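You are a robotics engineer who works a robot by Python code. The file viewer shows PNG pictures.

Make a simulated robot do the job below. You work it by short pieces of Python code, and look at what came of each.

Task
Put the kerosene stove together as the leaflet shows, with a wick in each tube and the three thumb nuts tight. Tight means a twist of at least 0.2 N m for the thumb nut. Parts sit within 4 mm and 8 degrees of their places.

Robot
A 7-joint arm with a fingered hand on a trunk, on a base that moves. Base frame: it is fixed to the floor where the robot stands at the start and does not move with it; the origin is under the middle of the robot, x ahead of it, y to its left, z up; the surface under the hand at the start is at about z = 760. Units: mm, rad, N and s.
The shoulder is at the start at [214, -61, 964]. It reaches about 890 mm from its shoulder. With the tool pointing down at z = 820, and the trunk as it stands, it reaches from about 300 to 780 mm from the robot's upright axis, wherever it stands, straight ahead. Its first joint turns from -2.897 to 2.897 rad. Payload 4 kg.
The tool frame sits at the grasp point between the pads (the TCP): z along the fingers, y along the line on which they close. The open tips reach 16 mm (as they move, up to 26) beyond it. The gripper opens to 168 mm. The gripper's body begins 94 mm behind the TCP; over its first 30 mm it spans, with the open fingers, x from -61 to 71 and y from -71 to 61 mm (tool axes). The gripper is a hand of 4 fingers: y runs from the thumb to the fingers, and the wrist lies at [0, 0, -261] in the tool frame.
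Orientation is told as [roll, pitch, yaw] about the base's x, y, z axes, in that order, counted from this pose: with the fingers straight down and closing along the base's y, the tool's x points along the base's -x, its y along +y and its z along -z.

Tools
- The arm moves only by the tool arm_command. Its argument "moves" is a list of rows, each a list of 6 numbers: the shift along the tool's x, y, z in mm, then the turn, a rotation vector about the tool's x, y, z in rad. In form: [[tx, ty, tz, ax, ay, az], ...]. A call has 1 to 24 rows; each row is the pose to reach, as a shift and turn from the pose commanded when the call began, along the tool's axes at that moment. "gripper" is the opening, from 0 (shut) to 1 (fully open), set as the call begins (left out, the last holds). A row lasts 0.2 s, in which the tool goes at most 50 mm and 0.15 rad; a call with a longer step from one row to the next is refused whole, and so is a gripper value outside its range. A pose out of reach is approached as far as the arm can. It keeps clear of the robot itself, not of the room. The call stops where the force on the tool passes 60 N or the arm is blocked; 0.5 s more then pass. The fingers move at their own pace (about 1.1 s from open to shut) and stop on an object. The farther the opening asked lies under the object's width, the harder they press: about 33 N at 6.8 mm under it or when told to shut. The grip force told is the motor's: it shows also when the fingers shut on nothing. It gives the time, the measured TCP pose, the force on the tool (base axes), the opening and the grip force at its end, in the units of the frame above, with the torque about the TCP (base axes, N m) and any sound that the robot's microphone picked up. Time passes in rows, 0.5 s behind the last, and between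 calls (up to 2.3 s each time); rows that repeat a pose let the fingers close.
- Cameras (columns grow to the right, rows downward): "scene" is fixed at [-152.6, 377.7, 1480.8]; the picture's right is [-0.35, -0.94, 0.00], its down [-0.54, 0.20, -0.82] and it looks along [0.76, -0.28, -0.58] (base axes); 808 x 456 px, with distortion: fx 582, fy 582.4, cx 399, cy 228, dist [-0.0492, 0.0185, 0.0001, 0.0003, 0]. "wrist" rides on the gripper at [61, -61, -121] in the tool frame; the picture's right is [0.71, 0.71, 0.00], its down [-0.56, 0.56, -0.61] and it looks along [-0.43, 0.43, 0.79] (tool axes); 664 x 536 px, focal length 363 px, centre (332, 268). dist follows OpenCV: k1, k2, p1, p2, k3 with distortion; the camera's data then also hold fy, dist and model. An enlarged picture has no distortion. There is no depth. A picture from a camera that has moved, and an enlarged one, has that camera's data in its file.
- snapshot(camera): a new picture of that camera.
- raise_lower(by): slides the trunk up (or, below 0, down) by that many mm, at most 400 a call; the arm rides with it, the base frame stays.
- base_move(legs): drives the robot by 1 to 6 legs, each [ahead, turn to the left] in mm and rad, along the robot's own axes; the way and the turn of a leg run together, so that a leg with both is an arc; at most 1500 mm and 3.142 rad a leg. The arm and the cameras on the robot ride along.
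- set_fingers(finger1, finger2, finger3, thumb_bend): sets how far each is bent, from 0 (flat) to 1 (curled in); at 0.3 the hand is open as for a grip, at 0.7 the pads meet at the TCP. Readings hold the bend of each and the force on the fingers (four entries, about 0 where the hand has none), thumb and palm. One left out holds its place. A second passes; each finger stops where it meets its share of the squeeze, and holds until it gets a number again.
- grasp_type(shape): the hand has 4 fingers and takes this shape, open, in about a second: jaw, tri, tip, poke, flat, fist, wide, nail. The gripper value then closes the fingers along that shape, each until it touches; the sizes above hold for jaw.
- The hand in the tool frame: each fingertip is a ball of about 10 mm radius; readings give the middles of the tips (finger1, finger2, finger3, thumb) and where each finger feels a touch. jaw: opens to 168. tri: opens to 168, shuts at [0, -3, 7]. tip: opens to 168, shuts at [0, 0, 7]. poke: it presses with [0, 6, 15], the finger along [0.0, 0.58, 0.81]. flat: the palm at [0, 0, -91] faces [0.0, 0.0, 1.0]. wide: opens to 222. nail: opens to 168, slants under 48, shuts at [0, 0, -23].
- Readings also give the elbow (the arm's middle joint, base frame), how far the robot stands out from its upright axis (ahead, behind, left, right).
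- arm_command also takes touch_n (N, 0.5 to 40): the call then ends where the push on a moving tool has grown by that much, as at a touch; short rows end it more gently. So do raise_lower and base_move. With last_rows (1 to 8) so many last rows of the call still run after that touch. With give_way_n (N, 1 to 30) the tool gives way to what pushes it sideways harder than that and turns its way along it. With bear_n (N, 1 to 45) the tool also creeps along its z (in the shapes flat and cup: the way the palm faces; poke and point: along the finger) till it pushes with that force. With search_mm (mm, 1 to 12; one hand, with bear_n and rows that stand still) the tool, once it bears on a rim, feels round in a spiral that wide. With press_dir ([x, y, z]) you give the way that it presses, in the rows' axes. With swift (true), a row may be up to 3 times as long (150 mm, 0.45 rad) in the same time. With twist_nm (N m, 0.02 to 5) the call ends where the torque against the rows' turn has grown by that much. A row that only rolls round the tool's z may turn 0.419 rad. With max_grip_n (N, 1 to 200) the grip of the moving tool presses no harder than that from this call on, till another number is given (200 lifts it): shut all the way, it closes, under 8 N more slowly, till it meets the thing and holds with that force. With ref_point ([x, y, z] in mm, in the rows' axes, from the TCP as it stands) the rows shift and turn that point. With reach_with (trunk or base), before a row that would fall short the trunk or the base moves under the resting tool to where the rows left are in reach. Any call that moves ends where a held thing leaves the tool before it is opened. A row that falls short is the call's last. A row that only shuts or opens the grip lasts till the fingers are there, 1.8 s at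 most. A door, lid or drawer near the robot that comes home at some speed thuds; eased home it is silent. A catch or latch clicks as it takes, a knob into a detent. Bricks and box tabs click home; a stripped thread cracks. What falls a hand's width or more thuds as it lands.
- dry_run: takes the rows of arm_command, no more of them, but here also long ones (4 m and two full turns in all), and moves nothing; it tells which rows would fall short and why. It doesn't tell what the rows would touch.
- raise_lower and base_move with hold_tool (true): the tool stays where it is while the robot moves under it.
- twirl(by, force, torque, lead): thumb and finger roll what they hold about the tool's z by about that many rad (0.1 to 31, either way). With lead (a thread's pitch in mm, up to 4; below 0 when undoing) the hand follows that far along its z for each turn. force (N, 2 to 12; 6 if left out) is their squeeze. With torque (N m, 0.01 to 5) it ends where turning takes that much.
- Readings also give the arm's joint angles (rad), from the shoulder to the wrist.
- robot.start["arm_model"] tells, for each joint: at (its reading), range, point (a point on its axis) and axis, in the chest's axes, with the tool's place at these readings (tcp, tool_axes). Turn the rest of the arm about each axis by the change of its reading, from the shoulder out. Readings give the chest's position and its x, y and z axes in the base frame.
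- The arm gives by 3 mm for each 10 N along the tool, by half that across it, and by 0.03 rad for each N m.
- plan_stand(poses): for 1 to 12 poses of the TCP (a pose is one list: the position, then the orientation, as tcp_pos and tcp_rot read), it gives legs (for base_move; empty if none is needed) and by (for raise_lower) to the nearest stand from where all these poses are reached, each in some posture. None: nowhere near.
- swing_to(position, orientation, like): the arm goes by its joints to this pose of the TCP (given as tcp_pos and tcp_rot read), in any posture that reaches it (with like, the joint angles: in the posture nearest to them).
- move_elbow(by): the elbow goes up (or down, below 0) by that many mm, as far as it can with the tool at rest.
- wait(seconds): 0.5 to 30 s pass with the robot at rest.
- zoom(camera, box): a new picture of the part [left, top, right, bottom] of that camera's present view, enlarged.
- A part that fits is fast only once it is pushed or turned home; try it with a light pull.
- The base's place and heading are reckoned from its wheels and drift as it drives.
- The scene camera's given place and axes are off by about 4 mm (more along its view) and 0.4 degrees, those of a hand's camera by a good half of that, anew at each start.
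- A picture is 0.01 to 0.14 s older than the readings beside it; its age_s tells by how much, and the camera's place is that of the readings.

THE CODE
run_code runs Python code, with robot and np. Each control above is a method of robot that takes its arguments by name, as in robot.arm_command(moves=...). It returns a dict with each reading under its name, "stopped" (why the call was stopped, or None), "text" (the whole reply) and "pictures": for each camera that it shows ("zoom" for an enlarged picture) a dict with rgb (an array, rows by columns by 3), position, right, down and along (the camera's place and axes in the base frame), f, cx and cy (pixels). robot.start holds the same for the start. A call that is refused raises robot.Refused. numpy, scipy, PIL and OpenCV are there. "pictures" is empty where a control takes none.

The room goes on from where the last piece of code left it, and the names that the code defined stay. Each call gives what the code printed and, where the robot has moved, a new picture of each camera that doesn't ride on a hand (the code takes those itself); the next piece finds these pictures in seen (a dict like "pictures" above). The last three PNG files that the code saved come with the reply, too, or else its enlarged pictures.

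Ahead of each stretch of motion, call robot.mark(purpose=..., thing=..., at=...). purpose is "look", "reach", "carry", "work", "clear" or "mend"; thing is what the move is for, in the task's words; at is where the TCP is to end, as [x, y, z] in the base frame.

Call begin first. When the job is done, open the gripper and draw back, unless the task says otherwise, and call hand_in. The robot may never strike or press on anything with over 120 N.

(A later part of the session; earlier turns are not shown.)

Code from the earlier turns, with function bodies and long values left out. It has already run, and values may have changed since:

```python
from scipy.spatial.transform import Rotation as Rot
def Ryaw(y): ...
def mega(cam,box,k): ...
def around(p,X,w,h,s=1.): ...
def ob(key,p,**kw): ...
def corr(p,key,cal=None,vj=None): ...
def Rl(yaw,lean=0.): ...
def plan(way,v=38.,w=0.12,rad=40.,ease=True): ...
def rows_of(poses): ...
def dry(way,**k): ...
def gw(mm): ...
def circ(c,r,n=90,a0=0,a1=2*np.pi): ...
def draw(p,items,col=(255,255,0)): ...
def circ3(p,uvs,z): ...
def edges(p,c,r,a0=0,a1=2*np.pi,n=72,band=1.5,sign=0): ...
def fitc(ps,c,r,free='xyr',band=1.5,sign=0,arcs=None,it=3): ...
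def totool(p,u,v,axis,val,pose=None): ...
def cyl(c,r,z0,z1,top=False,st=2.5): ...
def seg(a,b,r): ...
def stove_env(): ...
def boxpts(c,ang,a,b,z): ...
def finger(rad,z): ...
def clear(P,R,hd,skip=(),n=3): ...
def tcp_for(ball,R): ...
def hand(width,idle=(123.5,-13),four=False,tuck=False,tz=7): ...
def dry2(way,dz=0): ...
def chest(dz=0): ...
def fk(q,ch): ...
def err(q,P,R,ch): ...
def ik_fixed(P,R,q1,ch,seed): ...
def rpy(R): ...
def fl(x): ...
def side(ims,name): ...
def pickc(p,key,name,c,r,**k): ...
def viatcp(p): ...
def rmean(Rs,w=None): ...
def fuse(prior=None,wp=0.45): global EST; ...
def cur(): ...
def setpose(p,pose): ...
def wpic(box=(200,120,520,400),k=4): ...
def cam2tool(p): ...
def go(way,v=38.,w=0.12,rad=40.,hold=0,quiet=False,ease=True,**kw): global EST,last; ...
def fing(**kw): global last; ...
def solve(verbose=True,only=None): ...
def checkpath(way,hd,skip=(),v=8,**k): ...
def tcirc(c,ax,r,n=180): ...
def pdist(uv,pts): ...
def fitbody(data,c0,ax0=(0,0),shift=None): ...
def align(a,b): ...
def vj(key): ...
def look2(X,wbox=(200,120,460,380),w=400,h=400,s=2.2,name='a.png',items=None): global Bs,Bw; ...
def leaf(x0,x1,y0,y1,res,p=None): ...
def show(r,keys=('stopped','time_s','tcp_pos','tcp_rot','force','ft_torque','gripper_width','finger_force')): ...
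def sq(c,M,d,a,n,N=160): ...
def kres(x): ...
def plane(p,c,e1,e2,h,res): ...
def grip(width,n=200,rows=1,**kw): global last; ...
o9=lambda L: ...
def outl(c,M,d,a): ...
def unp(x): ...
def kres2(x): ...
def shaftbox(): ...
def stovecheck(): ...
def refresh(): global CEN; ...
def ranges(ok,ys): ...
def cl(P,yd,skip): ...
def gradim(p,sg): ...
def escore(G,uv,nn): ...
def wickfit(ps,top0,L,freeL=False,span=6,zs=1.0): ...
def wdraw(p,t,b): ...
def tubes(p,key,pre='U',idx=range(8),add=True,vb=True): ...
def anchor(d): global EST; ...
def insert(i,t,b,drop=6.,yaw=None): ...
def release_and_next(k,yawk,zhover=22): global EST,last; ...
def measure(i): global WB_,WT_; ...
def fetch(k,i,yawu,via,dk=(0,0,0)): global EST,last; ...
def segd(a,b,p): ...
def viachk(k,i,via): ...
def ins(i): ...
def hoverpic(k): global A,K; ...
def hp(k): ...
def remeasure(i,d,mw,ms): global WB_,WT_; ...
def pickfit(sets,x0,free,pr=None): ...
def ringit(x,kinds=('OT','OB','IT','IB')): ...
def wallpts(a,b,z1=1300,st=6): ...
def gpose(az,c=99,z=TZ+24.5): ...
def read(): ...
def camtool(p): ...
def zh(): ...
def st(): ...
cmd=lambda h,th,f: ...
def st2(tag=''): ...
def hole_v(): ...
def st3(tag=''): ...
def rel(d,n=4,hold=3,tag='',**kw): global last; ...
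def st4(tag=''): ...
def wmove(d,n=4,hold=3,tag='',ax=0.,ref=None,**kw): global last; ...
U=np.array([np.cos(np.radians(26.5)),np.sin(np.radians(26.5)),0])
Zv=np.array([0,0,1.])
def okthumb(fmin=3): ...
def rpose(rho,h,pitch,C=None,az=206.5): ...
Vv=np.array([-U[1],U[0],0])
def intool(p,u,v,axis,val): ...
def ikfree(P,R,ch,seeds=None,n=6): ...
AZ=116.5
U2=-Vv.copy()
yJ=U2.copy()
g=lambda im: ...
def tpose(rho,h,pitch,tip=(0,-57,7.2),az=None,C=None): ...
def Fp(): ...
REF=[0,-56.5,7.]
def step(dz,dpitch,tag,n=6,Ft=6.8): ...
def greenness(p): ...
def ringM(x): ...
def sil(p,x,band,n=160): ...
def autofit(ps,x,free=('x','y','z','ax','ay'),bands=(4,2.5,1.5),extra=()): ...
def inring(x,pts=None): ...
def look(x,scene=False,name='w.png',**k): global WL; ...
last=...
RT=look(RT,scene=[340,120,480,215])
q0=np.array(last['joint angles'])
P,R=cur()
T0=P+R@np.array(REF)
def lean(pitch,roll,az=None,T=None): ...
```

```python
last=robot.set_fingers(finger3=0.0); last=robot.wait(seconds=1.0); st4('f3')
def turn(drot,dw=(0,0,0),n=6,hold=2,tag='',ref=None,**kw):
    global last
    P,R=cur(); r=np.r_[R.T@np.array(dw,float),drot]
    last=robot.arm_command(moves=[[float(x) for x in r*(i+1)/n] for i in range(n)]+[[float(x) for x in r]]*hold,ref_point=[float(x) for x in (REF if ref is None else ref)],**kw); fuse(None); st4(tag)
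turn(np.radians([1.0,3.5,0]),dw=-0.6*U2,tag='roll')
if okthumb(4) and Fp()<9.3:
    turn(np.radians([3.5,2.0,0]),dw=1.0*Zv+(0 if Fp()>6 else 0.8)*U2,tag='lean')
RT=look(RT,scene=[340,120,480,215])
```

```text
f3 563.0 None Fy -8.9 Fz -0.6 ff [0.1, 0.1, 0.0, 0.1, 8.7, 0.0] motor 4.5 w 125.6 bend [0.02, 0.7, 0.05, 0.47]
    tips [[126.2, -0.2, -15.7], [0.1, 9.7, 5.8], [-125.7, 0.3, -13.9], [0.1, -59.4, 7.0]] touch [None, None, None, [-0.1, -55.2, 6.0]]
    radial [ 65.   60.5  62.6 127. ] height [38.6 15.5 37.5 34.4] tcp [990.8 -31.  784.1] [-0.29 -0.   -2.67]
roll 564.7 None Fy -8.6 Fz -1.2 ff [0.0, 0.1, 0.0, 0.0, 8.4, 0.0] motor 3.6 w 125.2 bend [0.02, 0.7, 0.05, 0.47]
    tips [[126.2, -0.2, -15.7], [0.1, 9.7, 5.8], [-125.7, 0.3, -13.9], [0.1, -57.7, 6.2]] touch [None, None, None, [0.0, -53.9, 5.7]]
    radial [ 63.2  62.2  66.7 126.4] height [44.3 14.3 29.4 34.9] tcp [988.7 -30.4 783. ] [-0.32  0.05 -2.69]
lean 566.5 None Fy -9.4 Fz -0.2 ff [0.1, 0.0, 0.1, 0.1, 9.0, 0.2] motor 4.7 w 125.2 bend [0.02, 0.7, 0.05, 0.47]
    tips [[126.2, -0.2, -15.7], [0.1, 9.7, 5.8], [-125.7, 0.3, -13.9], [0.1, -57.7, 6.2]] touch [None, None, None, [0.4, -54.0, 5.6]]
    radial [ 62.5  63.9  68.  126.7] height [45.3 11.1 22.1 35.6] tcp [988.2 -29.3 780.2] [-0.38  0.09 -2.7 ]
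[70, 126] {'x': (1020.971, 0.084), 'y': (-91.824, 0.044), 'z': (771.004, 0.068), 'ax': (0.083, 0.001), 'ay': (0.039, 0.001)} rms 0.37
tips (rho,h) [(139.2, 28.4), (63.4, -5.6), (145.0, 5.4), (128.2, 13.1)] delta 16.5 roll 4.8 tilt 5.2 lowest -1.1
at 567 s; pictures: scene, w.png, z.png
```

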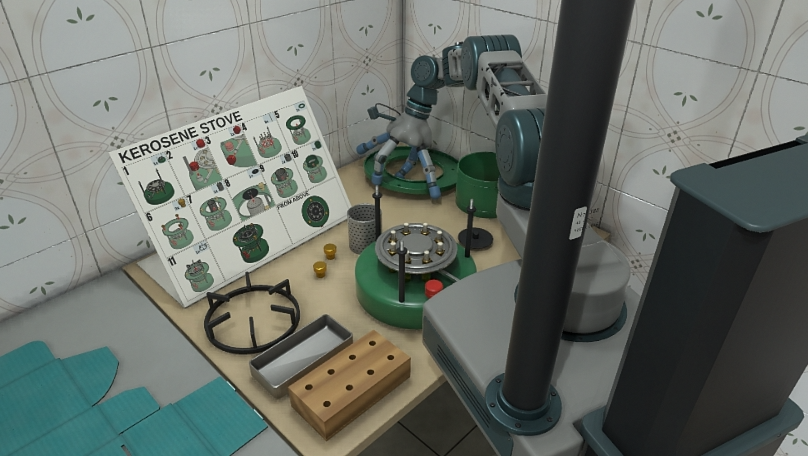

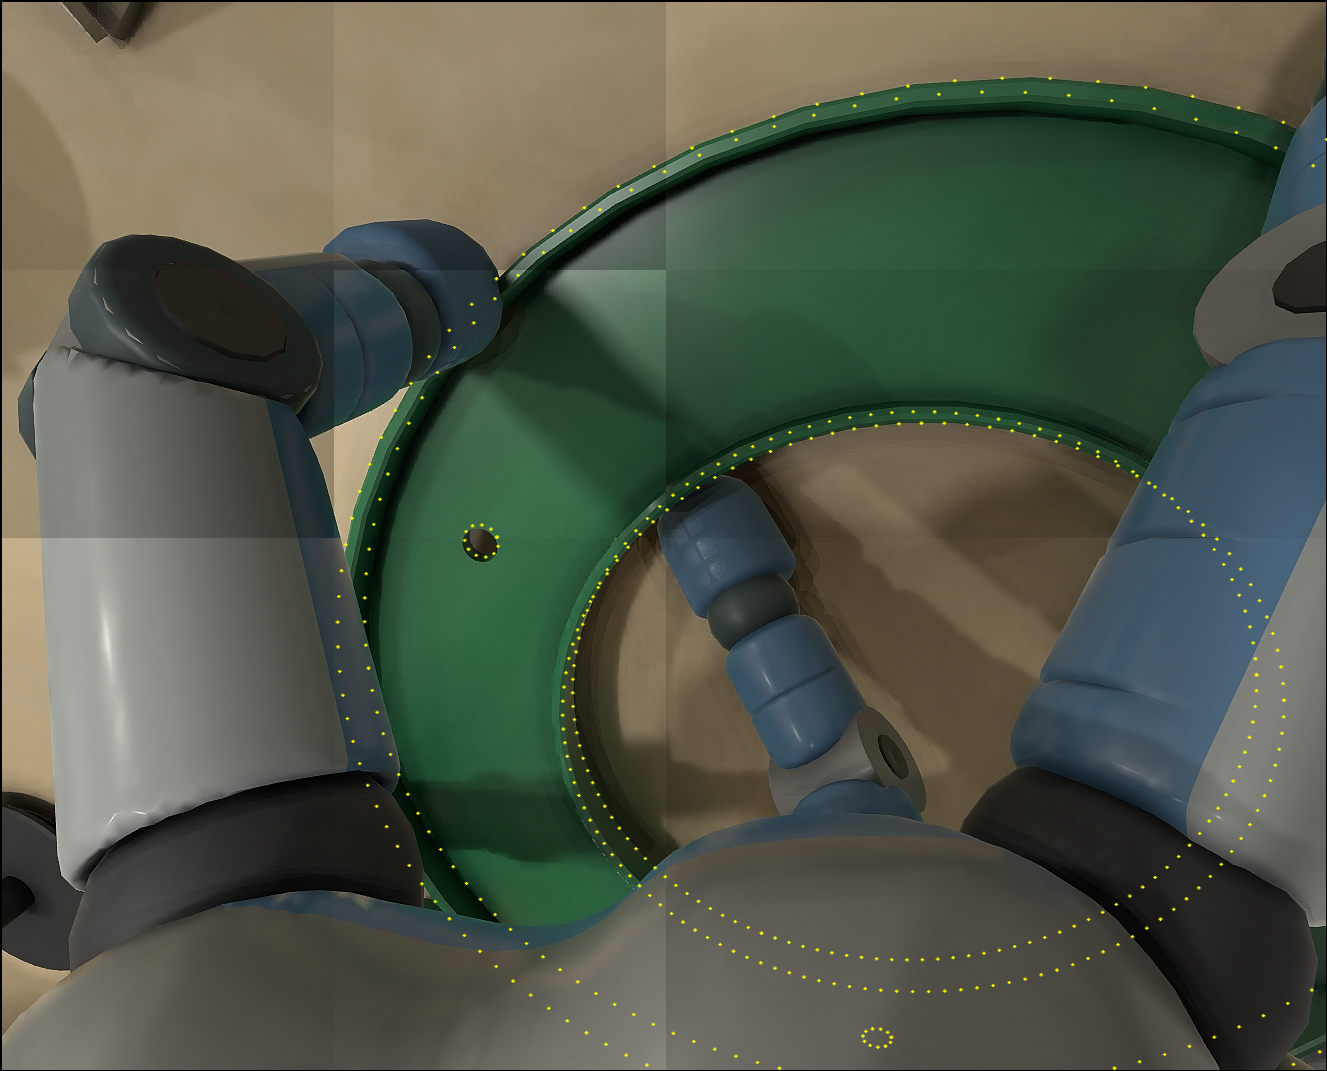

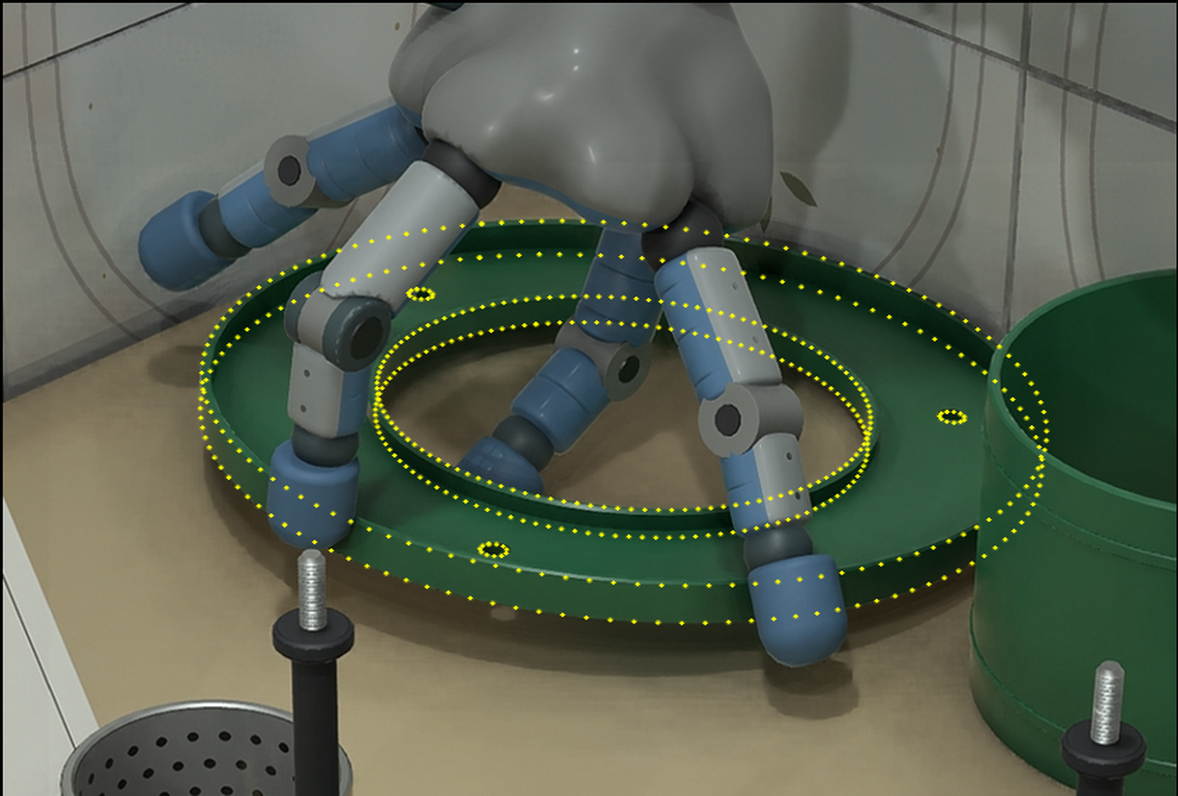

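```python
robot.mark(purpose='reach',thing='green top ring',at=[987.,-27.,780.])
wmove(-2.5*U2,n=2,hold=0,tag='ease')
last=robot.set_fingers(finger2=0.76); fuse(None); st4('hook')
last=robot.wait(seconds=0.8); fuse(None); st4('w')
RT=look(RT,scene=[340,120,480,215])
```

```text
ease 567.4 None Fy -0.2 Fz -0.6 ff [0.0, 0.1, 0.0, 0.1, 0.0, 0.1] motor 0.1 w 121.3 bend [0.02, 0.7, 0.0, 0.5]
    tips [[126.2, -0.2, -15.7], [0.1, 9.7, 5.8], [-127.0, -0.1, -15.7], [0.3, -48.7, 6.0]] touch None
    radial [ 59.5  61.7  66.1 115.9] height [47.3 13.  25.6 34.6] tcp [987.  -32.4 782.1] [-0.38  0.09 -2.71]
hook 568.8 None Fy -0.2 Fz -0.1 ff [0.0, 0.1, 0.0, 0.0, 0.0, 0.0] motor 0.1 w 121.3 bend [0.02, 0.75, 0.0, 0.5]
    tips [[126.2, -0.2, -15.7], [0.6, -1.5, -0.9], [-129.5, 0.2, -19.7], [0.3, -48.7, 6.0]] touch None
    radial [ 60.1  70.   64.6 116.3] height [47.2 23.3 28.9 34.5] tcp [986.6 -32.2 782. ] [-0.38  0.09 -2.7 ]
w 569.6 None Fy -0.1 Fz 0.0 ff [0.0, 0.0, 0.0, 0.0, 0.1, 0.1] motor 0.0 w 121.3 bend [0.02, 0.76, 0.0, 0.5]
    tips [[126.2, -0.2, -15.7], [-0.4, -1.7, -2.4], [-129.5, 0.2, -19.7], [0.3, -48.7, 6.0]] touch None
    radial [ 60.   69.6  64.6 116.3] height [47.2 24.7 28.9 34.5] tcp [986.6 -32.3 782. ] [-0.38  0.09 -2.7 ]
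[102, 158] {'x': (1020.406, 0.054), 'y': (-91.193, 0.04), 'z': (760.292, 0.049), 'ax': (-0.001, 0.001), 'ay': (-0.002, 0.001)} rms 0.39
tips (rho,h) [(134.1, 47.1), (68.6, 24.7), (148.8, 29.1), (115.2, 34.7)] delta 22.1 roll 4.8 tilt 0.2 lowest -0.8
at 570 s; pictures: scene, w.png, z.png
```

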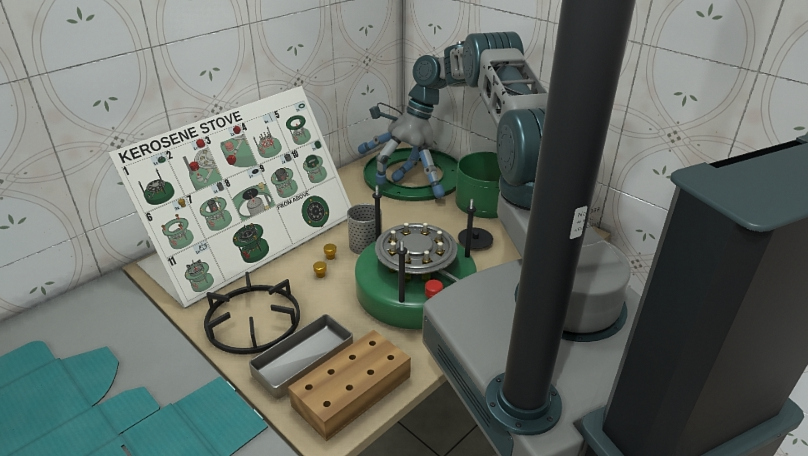

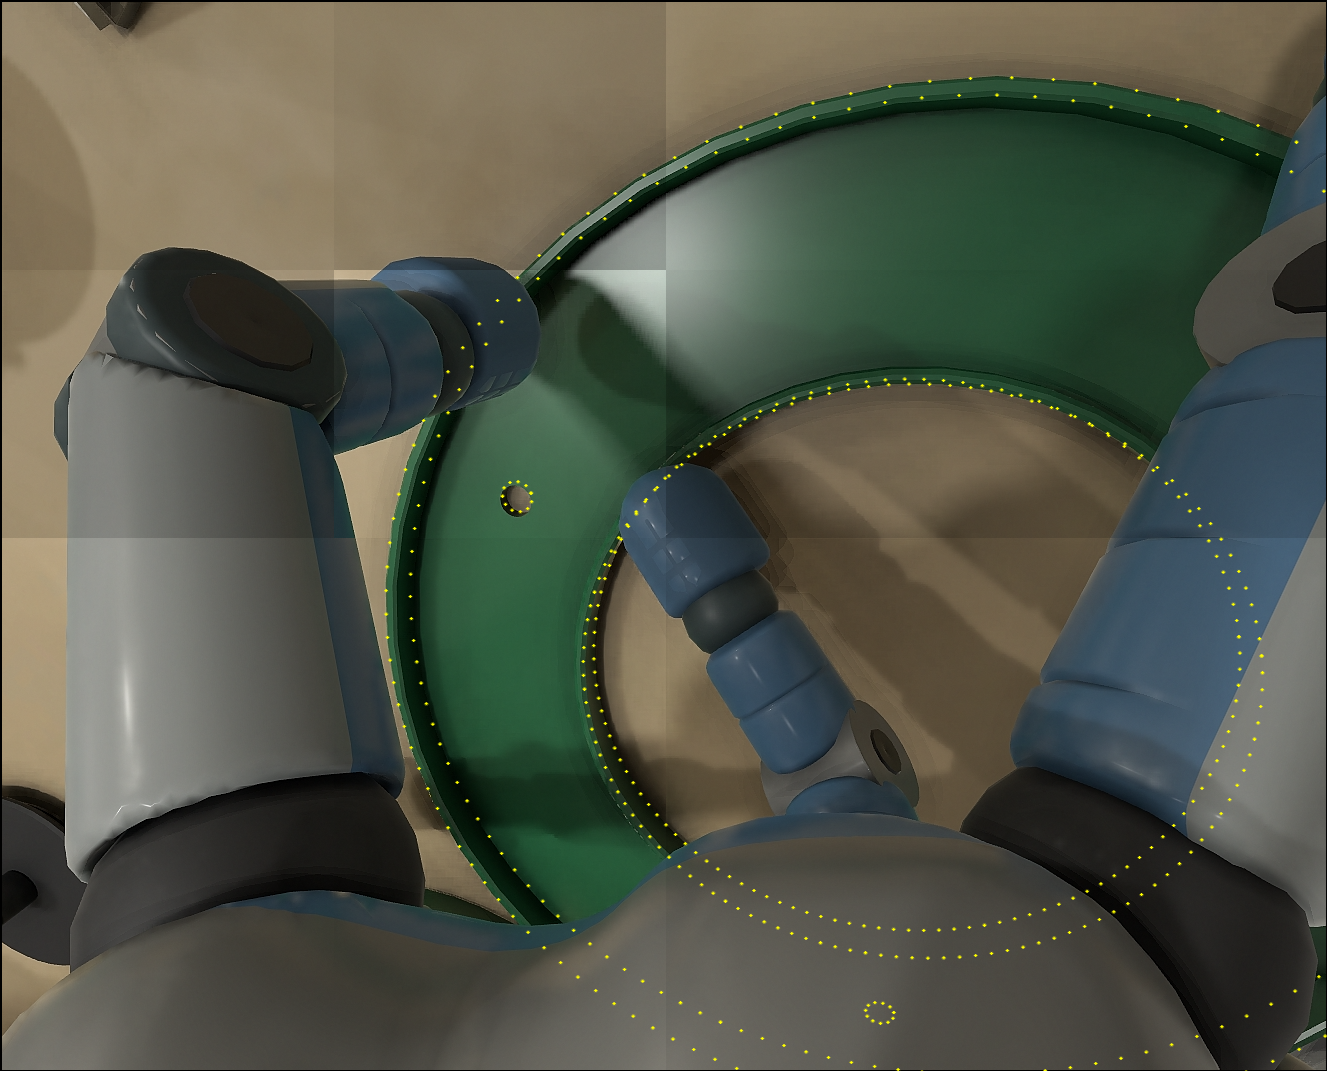

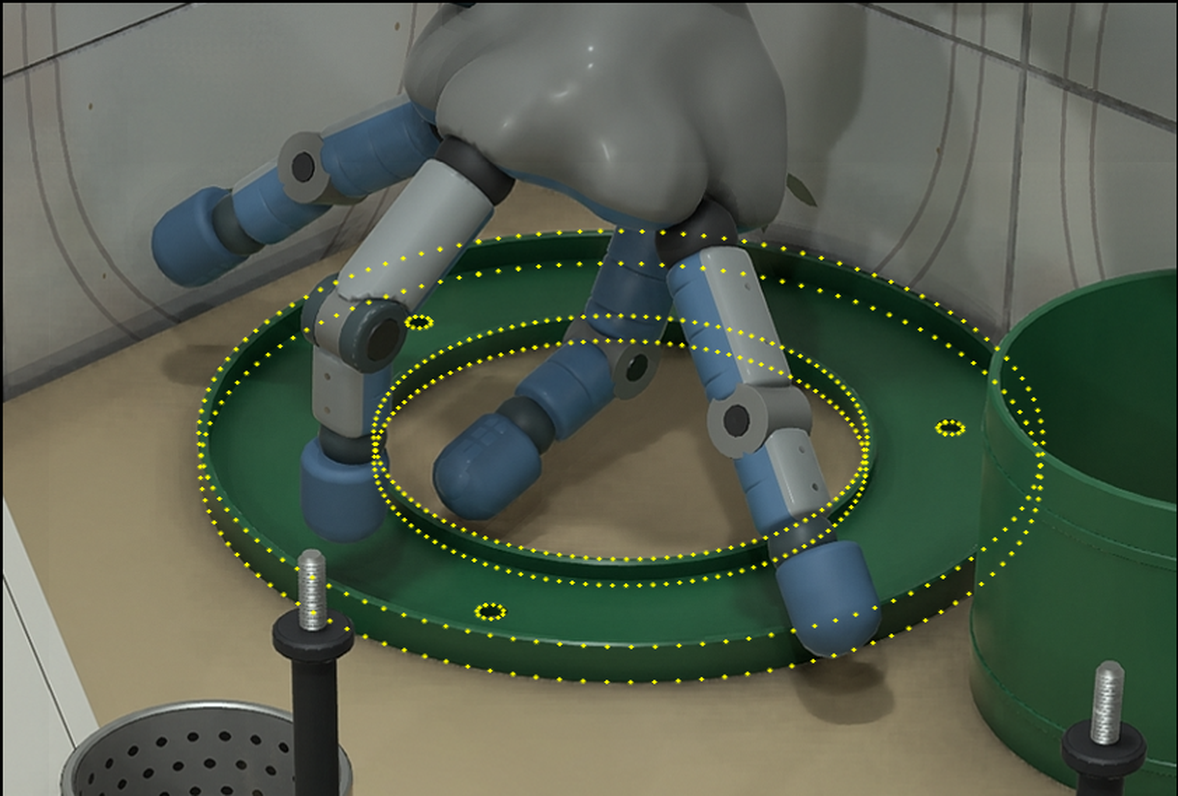

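```python
C1=np.array([1020.4,-91.2,760.7]); print(C1@U,C1@Vv)
Rb=gpose(116.5)[1]
P,R=cur()
robot.mark(purpose='mend',thing='green top ring',at=[float(x) for x in C1-70*U+[0,0,19]])
go([(P+[0,0,26],R),(np.r_[C1[:2]+6*Vv[:2],812.],Rb)],v=20,w=0.1,rad=10,quiet=True,max_grip_n=40); st4('over')
last=robot.grasp_type(shape='jaw')
go([(np.r_[C1[:2],800.],Rb)],v=5,quiet=True,gripper=gw(98),hold=3); st4('jaw')
RT=look(dict(RT,ax=0,ay=0,z=760.7),free=('x','y','z'))
```

```text
872.4977820230919 -536.9182622753535
over 571.2 None Fy 0.0 Fz -0.8 ff [0.0, 0.1, 0.1, 0.0, 0.1, 0.0] motor 0.1 w 121.3 bend [0.02, 0.76, 0.0, 0.5]
    tips [[126.2, -0.2, -15.7], [-0.4, -1.7, -2.4], [-125.9, 0.0, -15.1], [0.3, -48.7, 6.0]] touch None
    radial [ 6.6  8.7  7.5 55.7] height [67.9 54.2 66.4 45.9] tcp [1018.6  -85.4  812. ] [-0.    0.   -2.68]
jaw 574.0 None Fy 0.1 Fz -0.2 ff [0.0, 0.1, 0.1, 0.0, 0.0, 0.0] motor 0.1 w 96.1 bend [0.47, 0.47, 0.47, 0.47]
    tips [[57.7, 0.5, 7.4], [0.2, 56.9, 6.6], [-57.1, -0.6, 7.4], [-0.1, -57.7, 7.2]] touch None
    radial [ -0.2 -56.4   1.3  58.2] height [32.2 33.5 32.6 32.3] tcp [1020.8  -91.6  800. ] [ 0.01 -0.   -2.68]
[128] {'x': (1021.173, 0.064), 'y': (-91.457, 0.055), 'z': (760.005, 0.064)} rms 0.19
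tips (rho,h) [(57.2, 32.4), (56.9, 33.7), (57.6, 32.8), (57.7, 32.5)] delta -0.3 roll -0.2 tilt 0.0 lowest -0.7
at 574 s; pictures: scene, w.png
```

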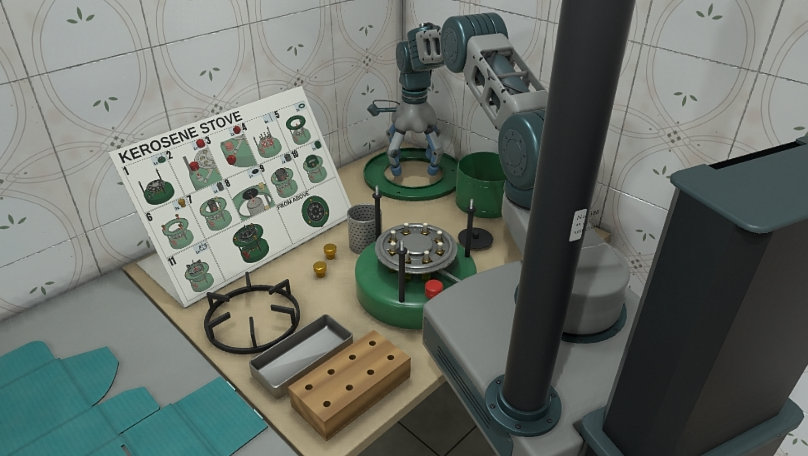

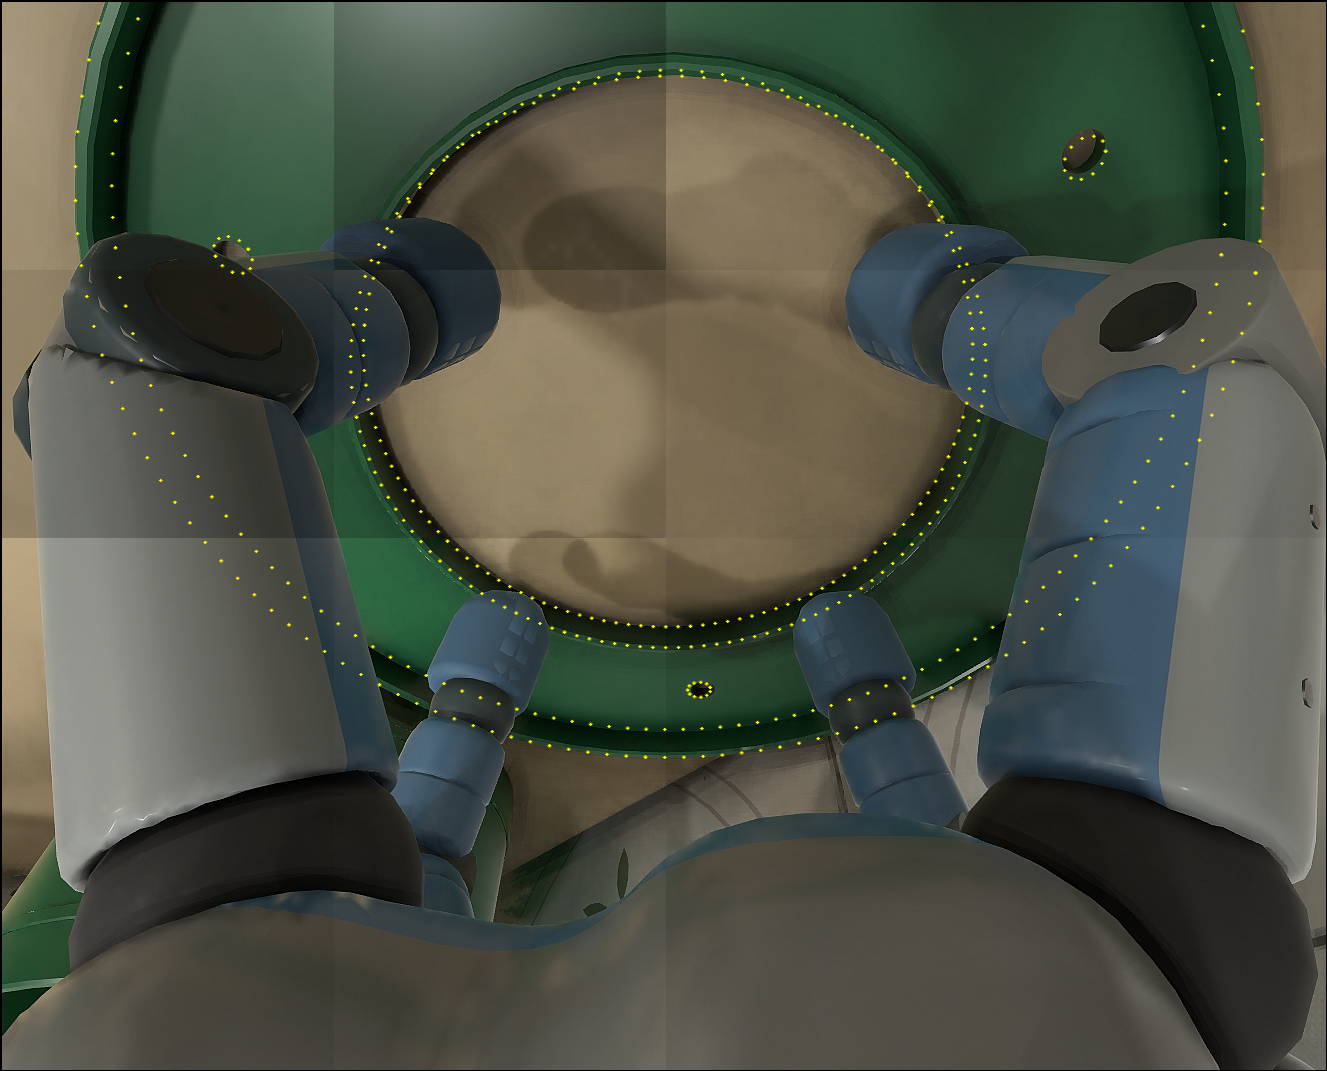

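```python
from PIL import Image
p=robot.snapshot(camera='scene')['pictures']['scene']
Image.fromarray(p['rgb']).resize((1616,912),Image.LANCZOS).save('s.png')
RT=look(RT,scene=[340,120,480,215])
```

```text
[131, 207] {'x': (1021.047, 0.059), 'y': (-91.394, 0.043), 'z': (759.866, 0.043), 'ax': (-0.002, 0.0), 'ay': (-0.002, 0.0)} rms 0.32
tips (rho,h) [(57.4, 32.5), (57.1, 33.7), (57.4, 33.0), (57.5, 32.8)] delta -0.2 roll -0.2 tilt 0.2 lowest -1.2
at 574 s; pictures: s.png, w.png, z.png
```

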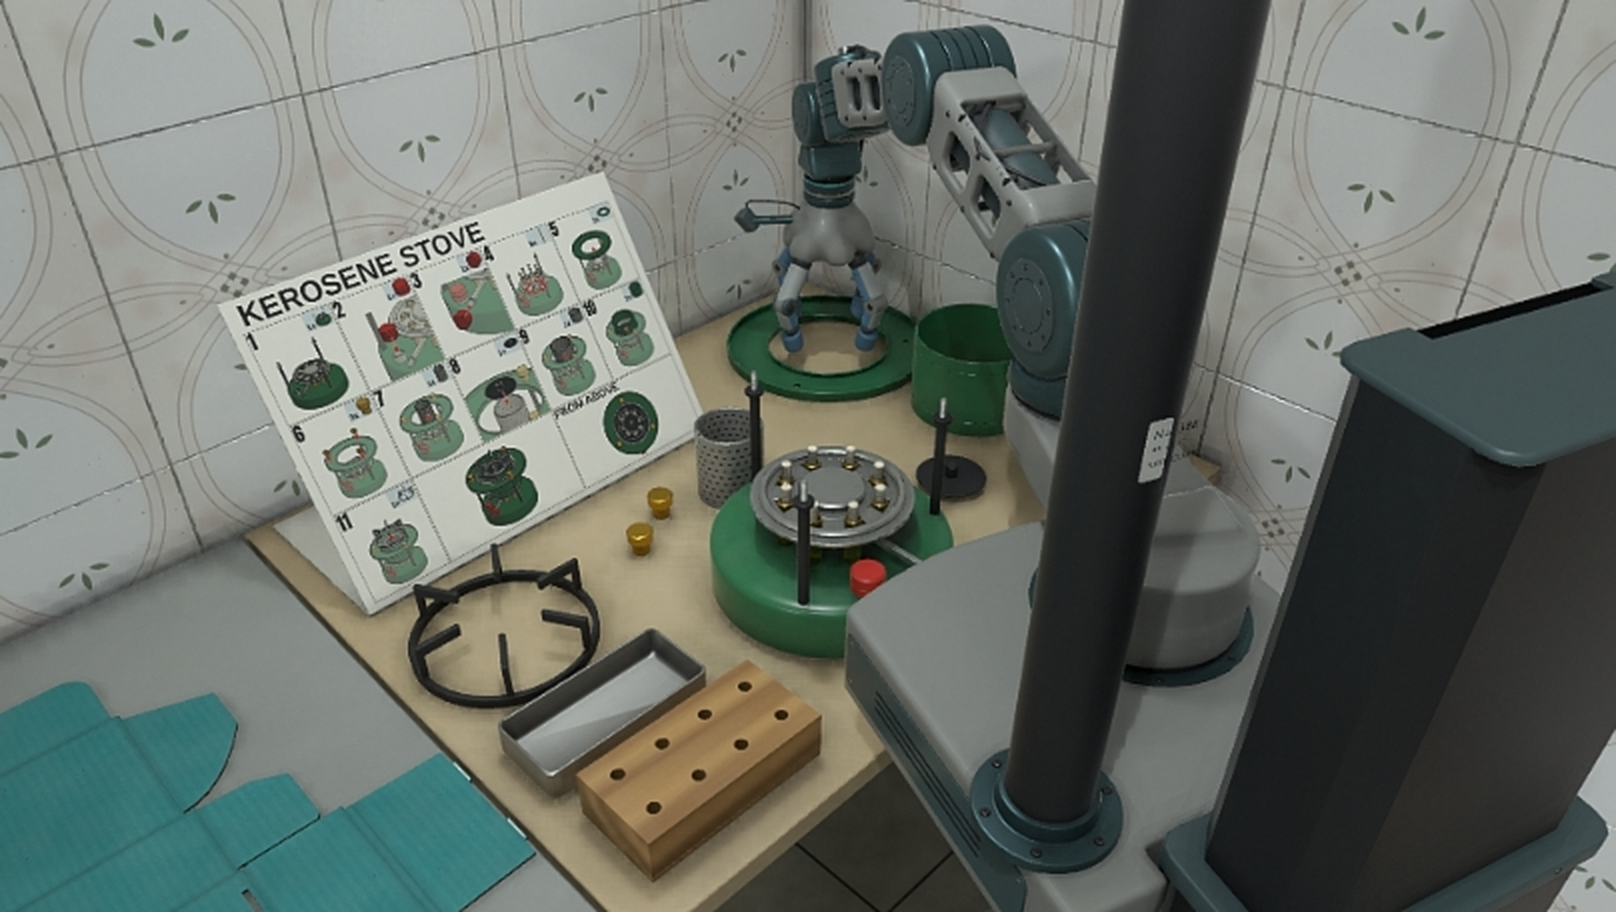

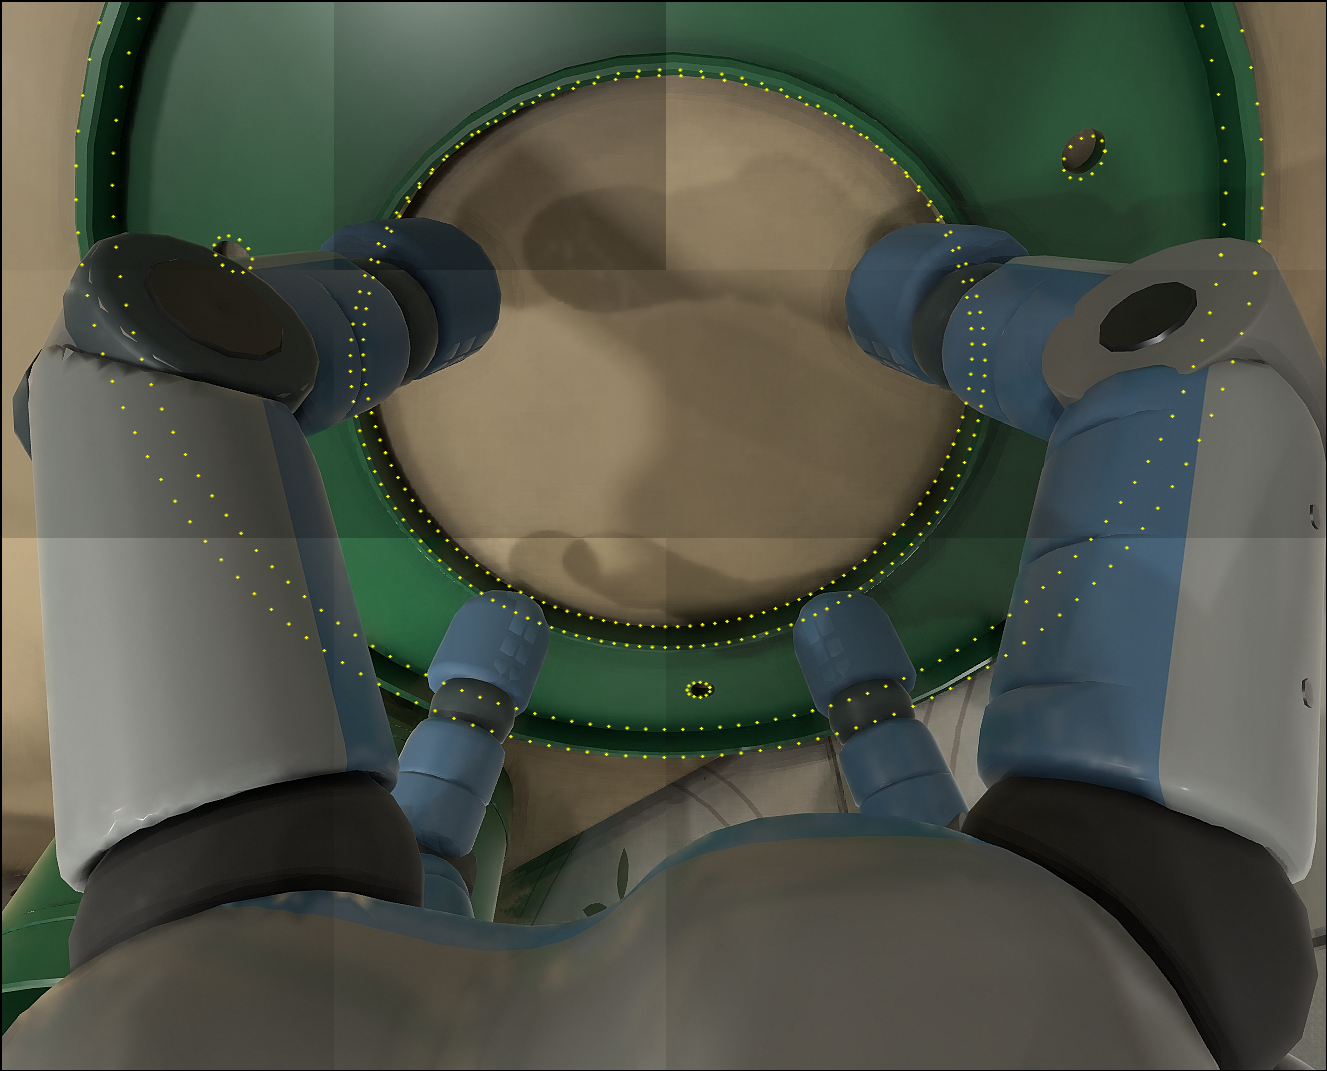

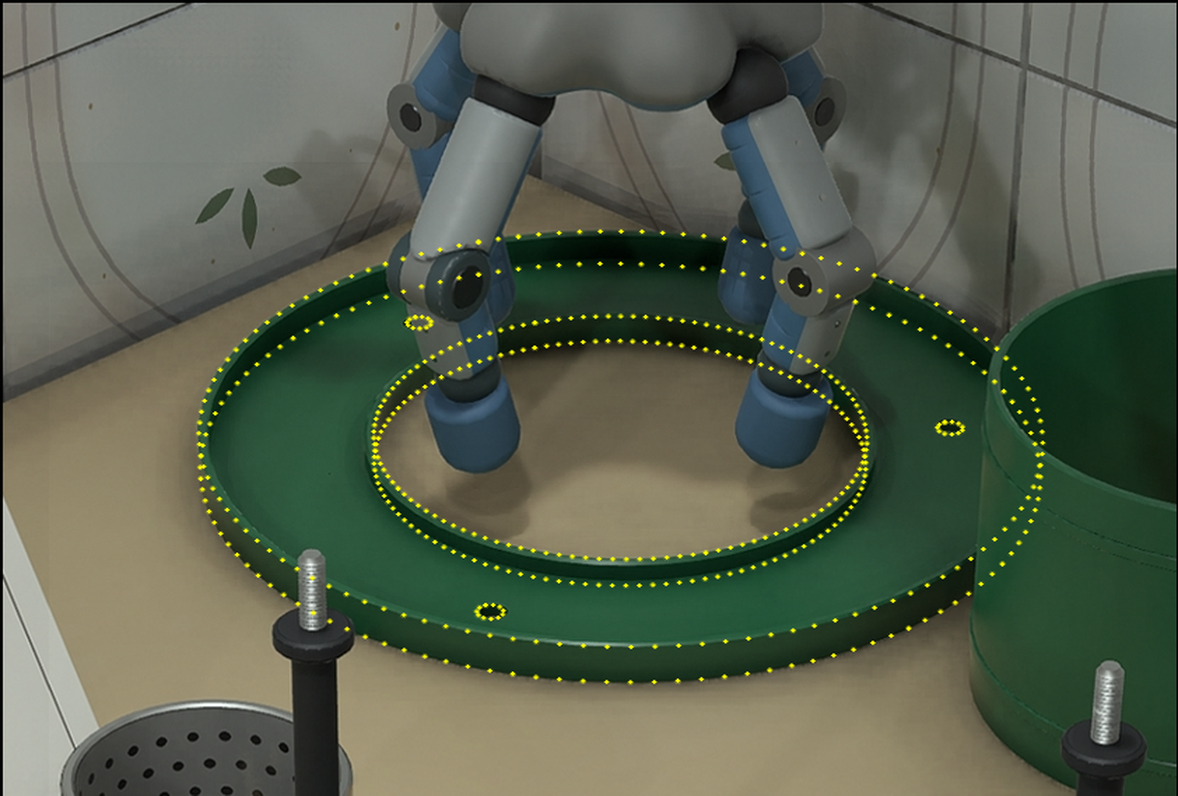

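```python
P,R=cur(); print(P,rpy(R),U,U2,yJ)
Pd=np.array([RT['x'],RT['y'],779.3]); tgt=Pd-73*U
robot.mark(purpose='work',thing='top ring',at=[float(x) for x in tgt])
go([(Pd,Rb)],v=8,touch_n=5)
if not last['stopped']:
    go([(tgt,Rb)],v=5,touch_n=8,hold=1)
st4('dragged')
RT['x'],RT['y']=(np.array([RT['x'],RT['y'],0])-66*U)[:2]
RT=look(RT,scene=[340,130,500,225],free=('x','y'),bands=(8,5,3,1.5))
```

```text
[1020.76  -91.59  800.01] [0.005543380432071476, -0.003420749988976901, -2.6827579817467497] [0.89 0.45 0.  ] [ 0.45 -0.89 -0.  ] [ 0.45 -0.89 -0.  ]
est [1021.28  -91.18  779.36] [-0.001, 0.003, -2.675] stopped=None | time_s=575.5 | force=[0.6, 0.5, 0.1] | ft_torque=[-0.03, -0.03, 0.0] | gripper_width=97.1 | finger_force=0.1
est [ 998.89 -103.13  781.91] [-0.0, -0.001, -2.675] stopped=stopped in row 8: the force on the tool changed by as much a | time_s=577.5 | force=[1.1, 2.2, 2.9] | ft_torque=[-0.04, 0.13, -0.07] | gripper_width=97.1 | finger_force=0.0
dragged 577.5 stopped in row 8: the force on the tool changed by Fy -1.5 Fz 2.9 ff [0.1, 0.0, 4.4, 0.0, 0.1, 0.1] motor 0.0 w 97.1 bend [0.47, 0.47, 0.47, 0.47]
    tips [[56.9, -0.8, 6.5], [0.2, 58.0, 6.7], [-57.6, 0.2, 7.4], [-0.1, -57.7, 7.2]] touch [None, None, [-62.2, -4.1, 12.5], None]
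    radial [  1.  -58.   -0.5  57.7] height [15.2 15.  14.4 14.5] tcp [ 998.9 -103.1  781.9] [-0.   -0.   -2.67]
[2, 5] {'x': (957.062, 0.655), 'y': (-122.641, 0.321)} rms 0.82
tips (rho,h) [(103.0, 15.4), (75.4, 15.1), (11.6, 14.7), (72.7, 15.0)] delta 0.2 roll -0.1 tilt 0.2 lowest -1.2
at 578 s; pictures: scene, w.png, z.png
```

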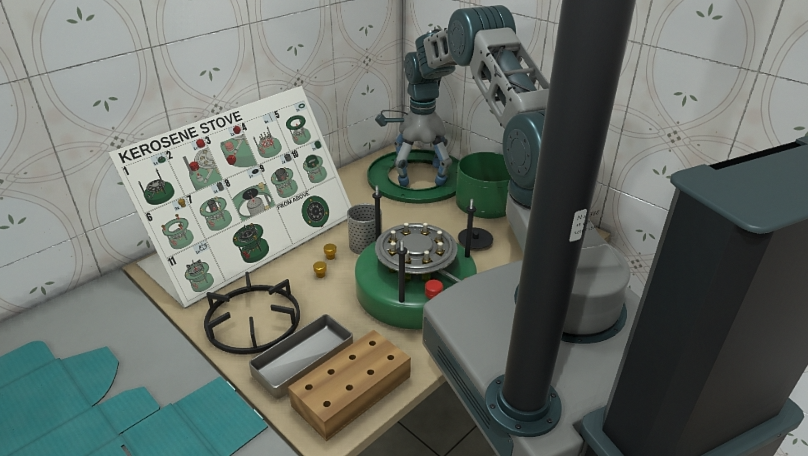

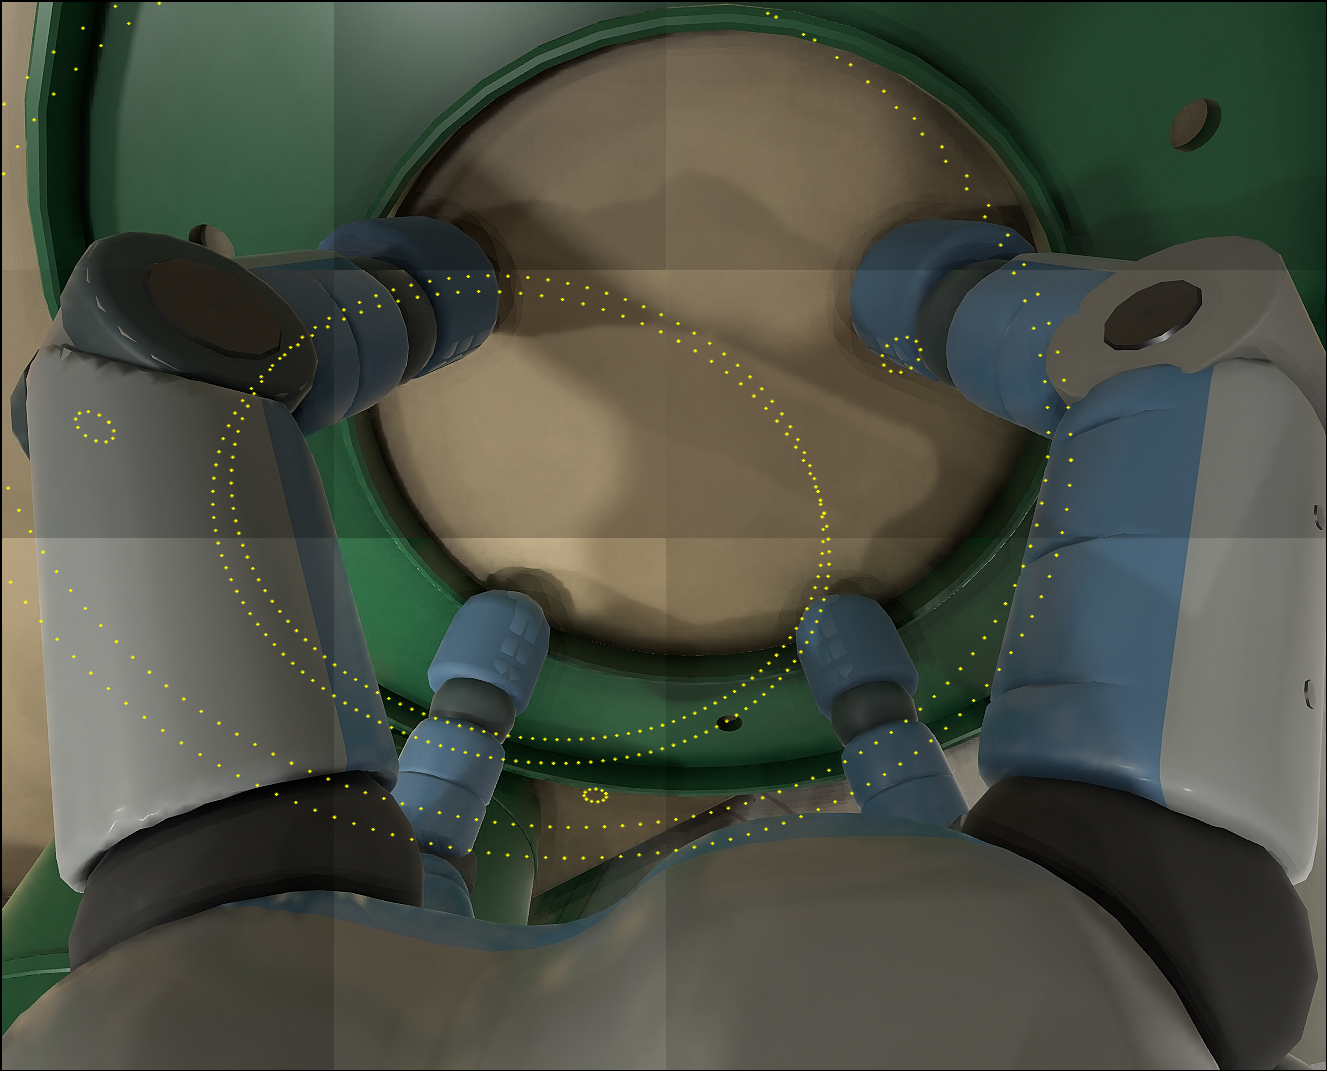

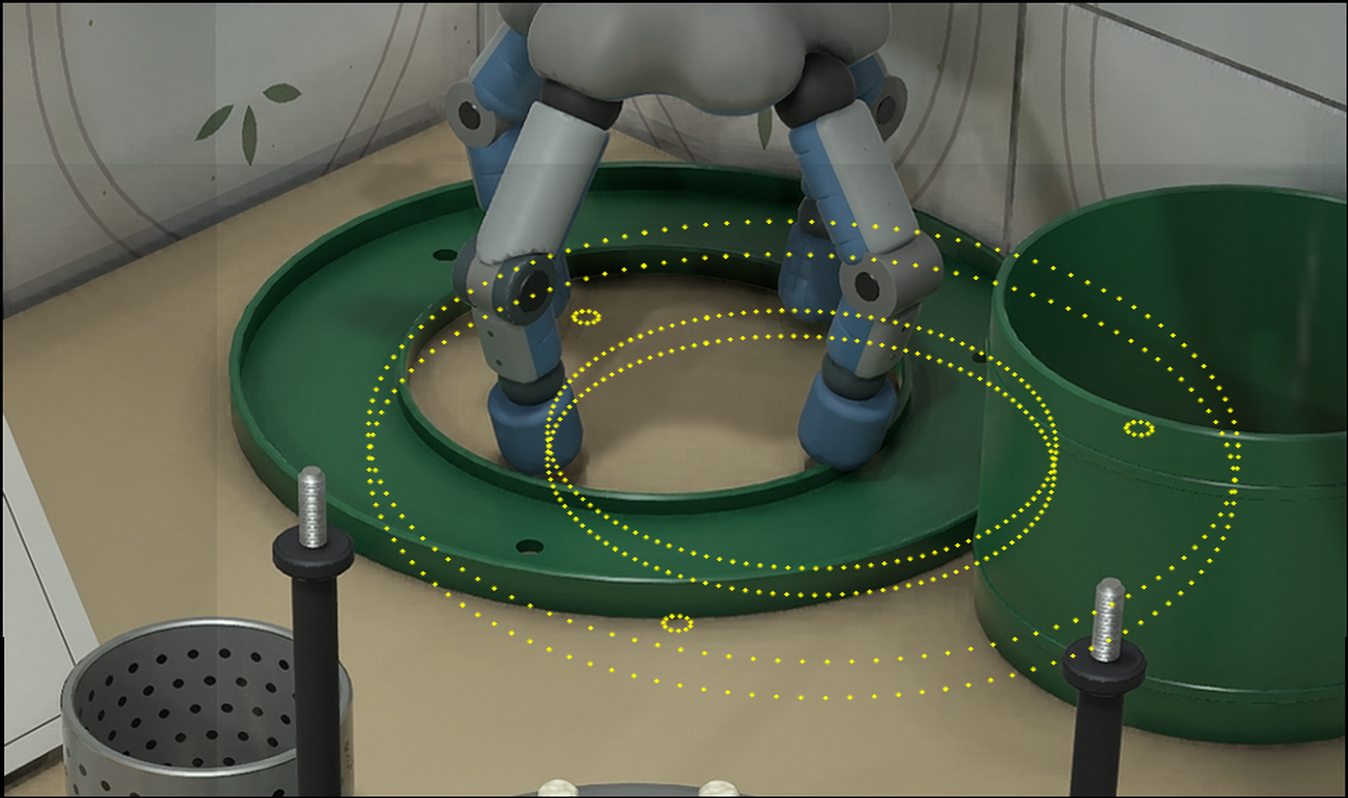

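```python
P,R=cur()
RT['x'],RT['y']=(P+9*U)[:2]
RT=look(RT,scene=[340,130,500,225],free=('x','y'),bands=(8,5,3,1.5))
print('u,v',np.array([RT['x'],RT['y'],0])@U,np.array([RT['x'],RT['y'],0])@Vv, 'tcp u,v',P@U,P@Vv)
```

```text
[121, 161] {'x': (1008.65, 0.058), 'y': (-97.652, 0.057)} rms 0.52
tips (rho,h) [(45.7, 15.5), (59.6, 15.2), (68.8, 14.7), (58.3, 15.0)] delta 0.2 roll -0.1 tilt 0.2 lowest -1.2
u,v 859.1037386434587 -537.4496922494685 tcp u,v 847.922462058388 -537.9957082285476
at 578 s; pictures: w.png, z.png
```

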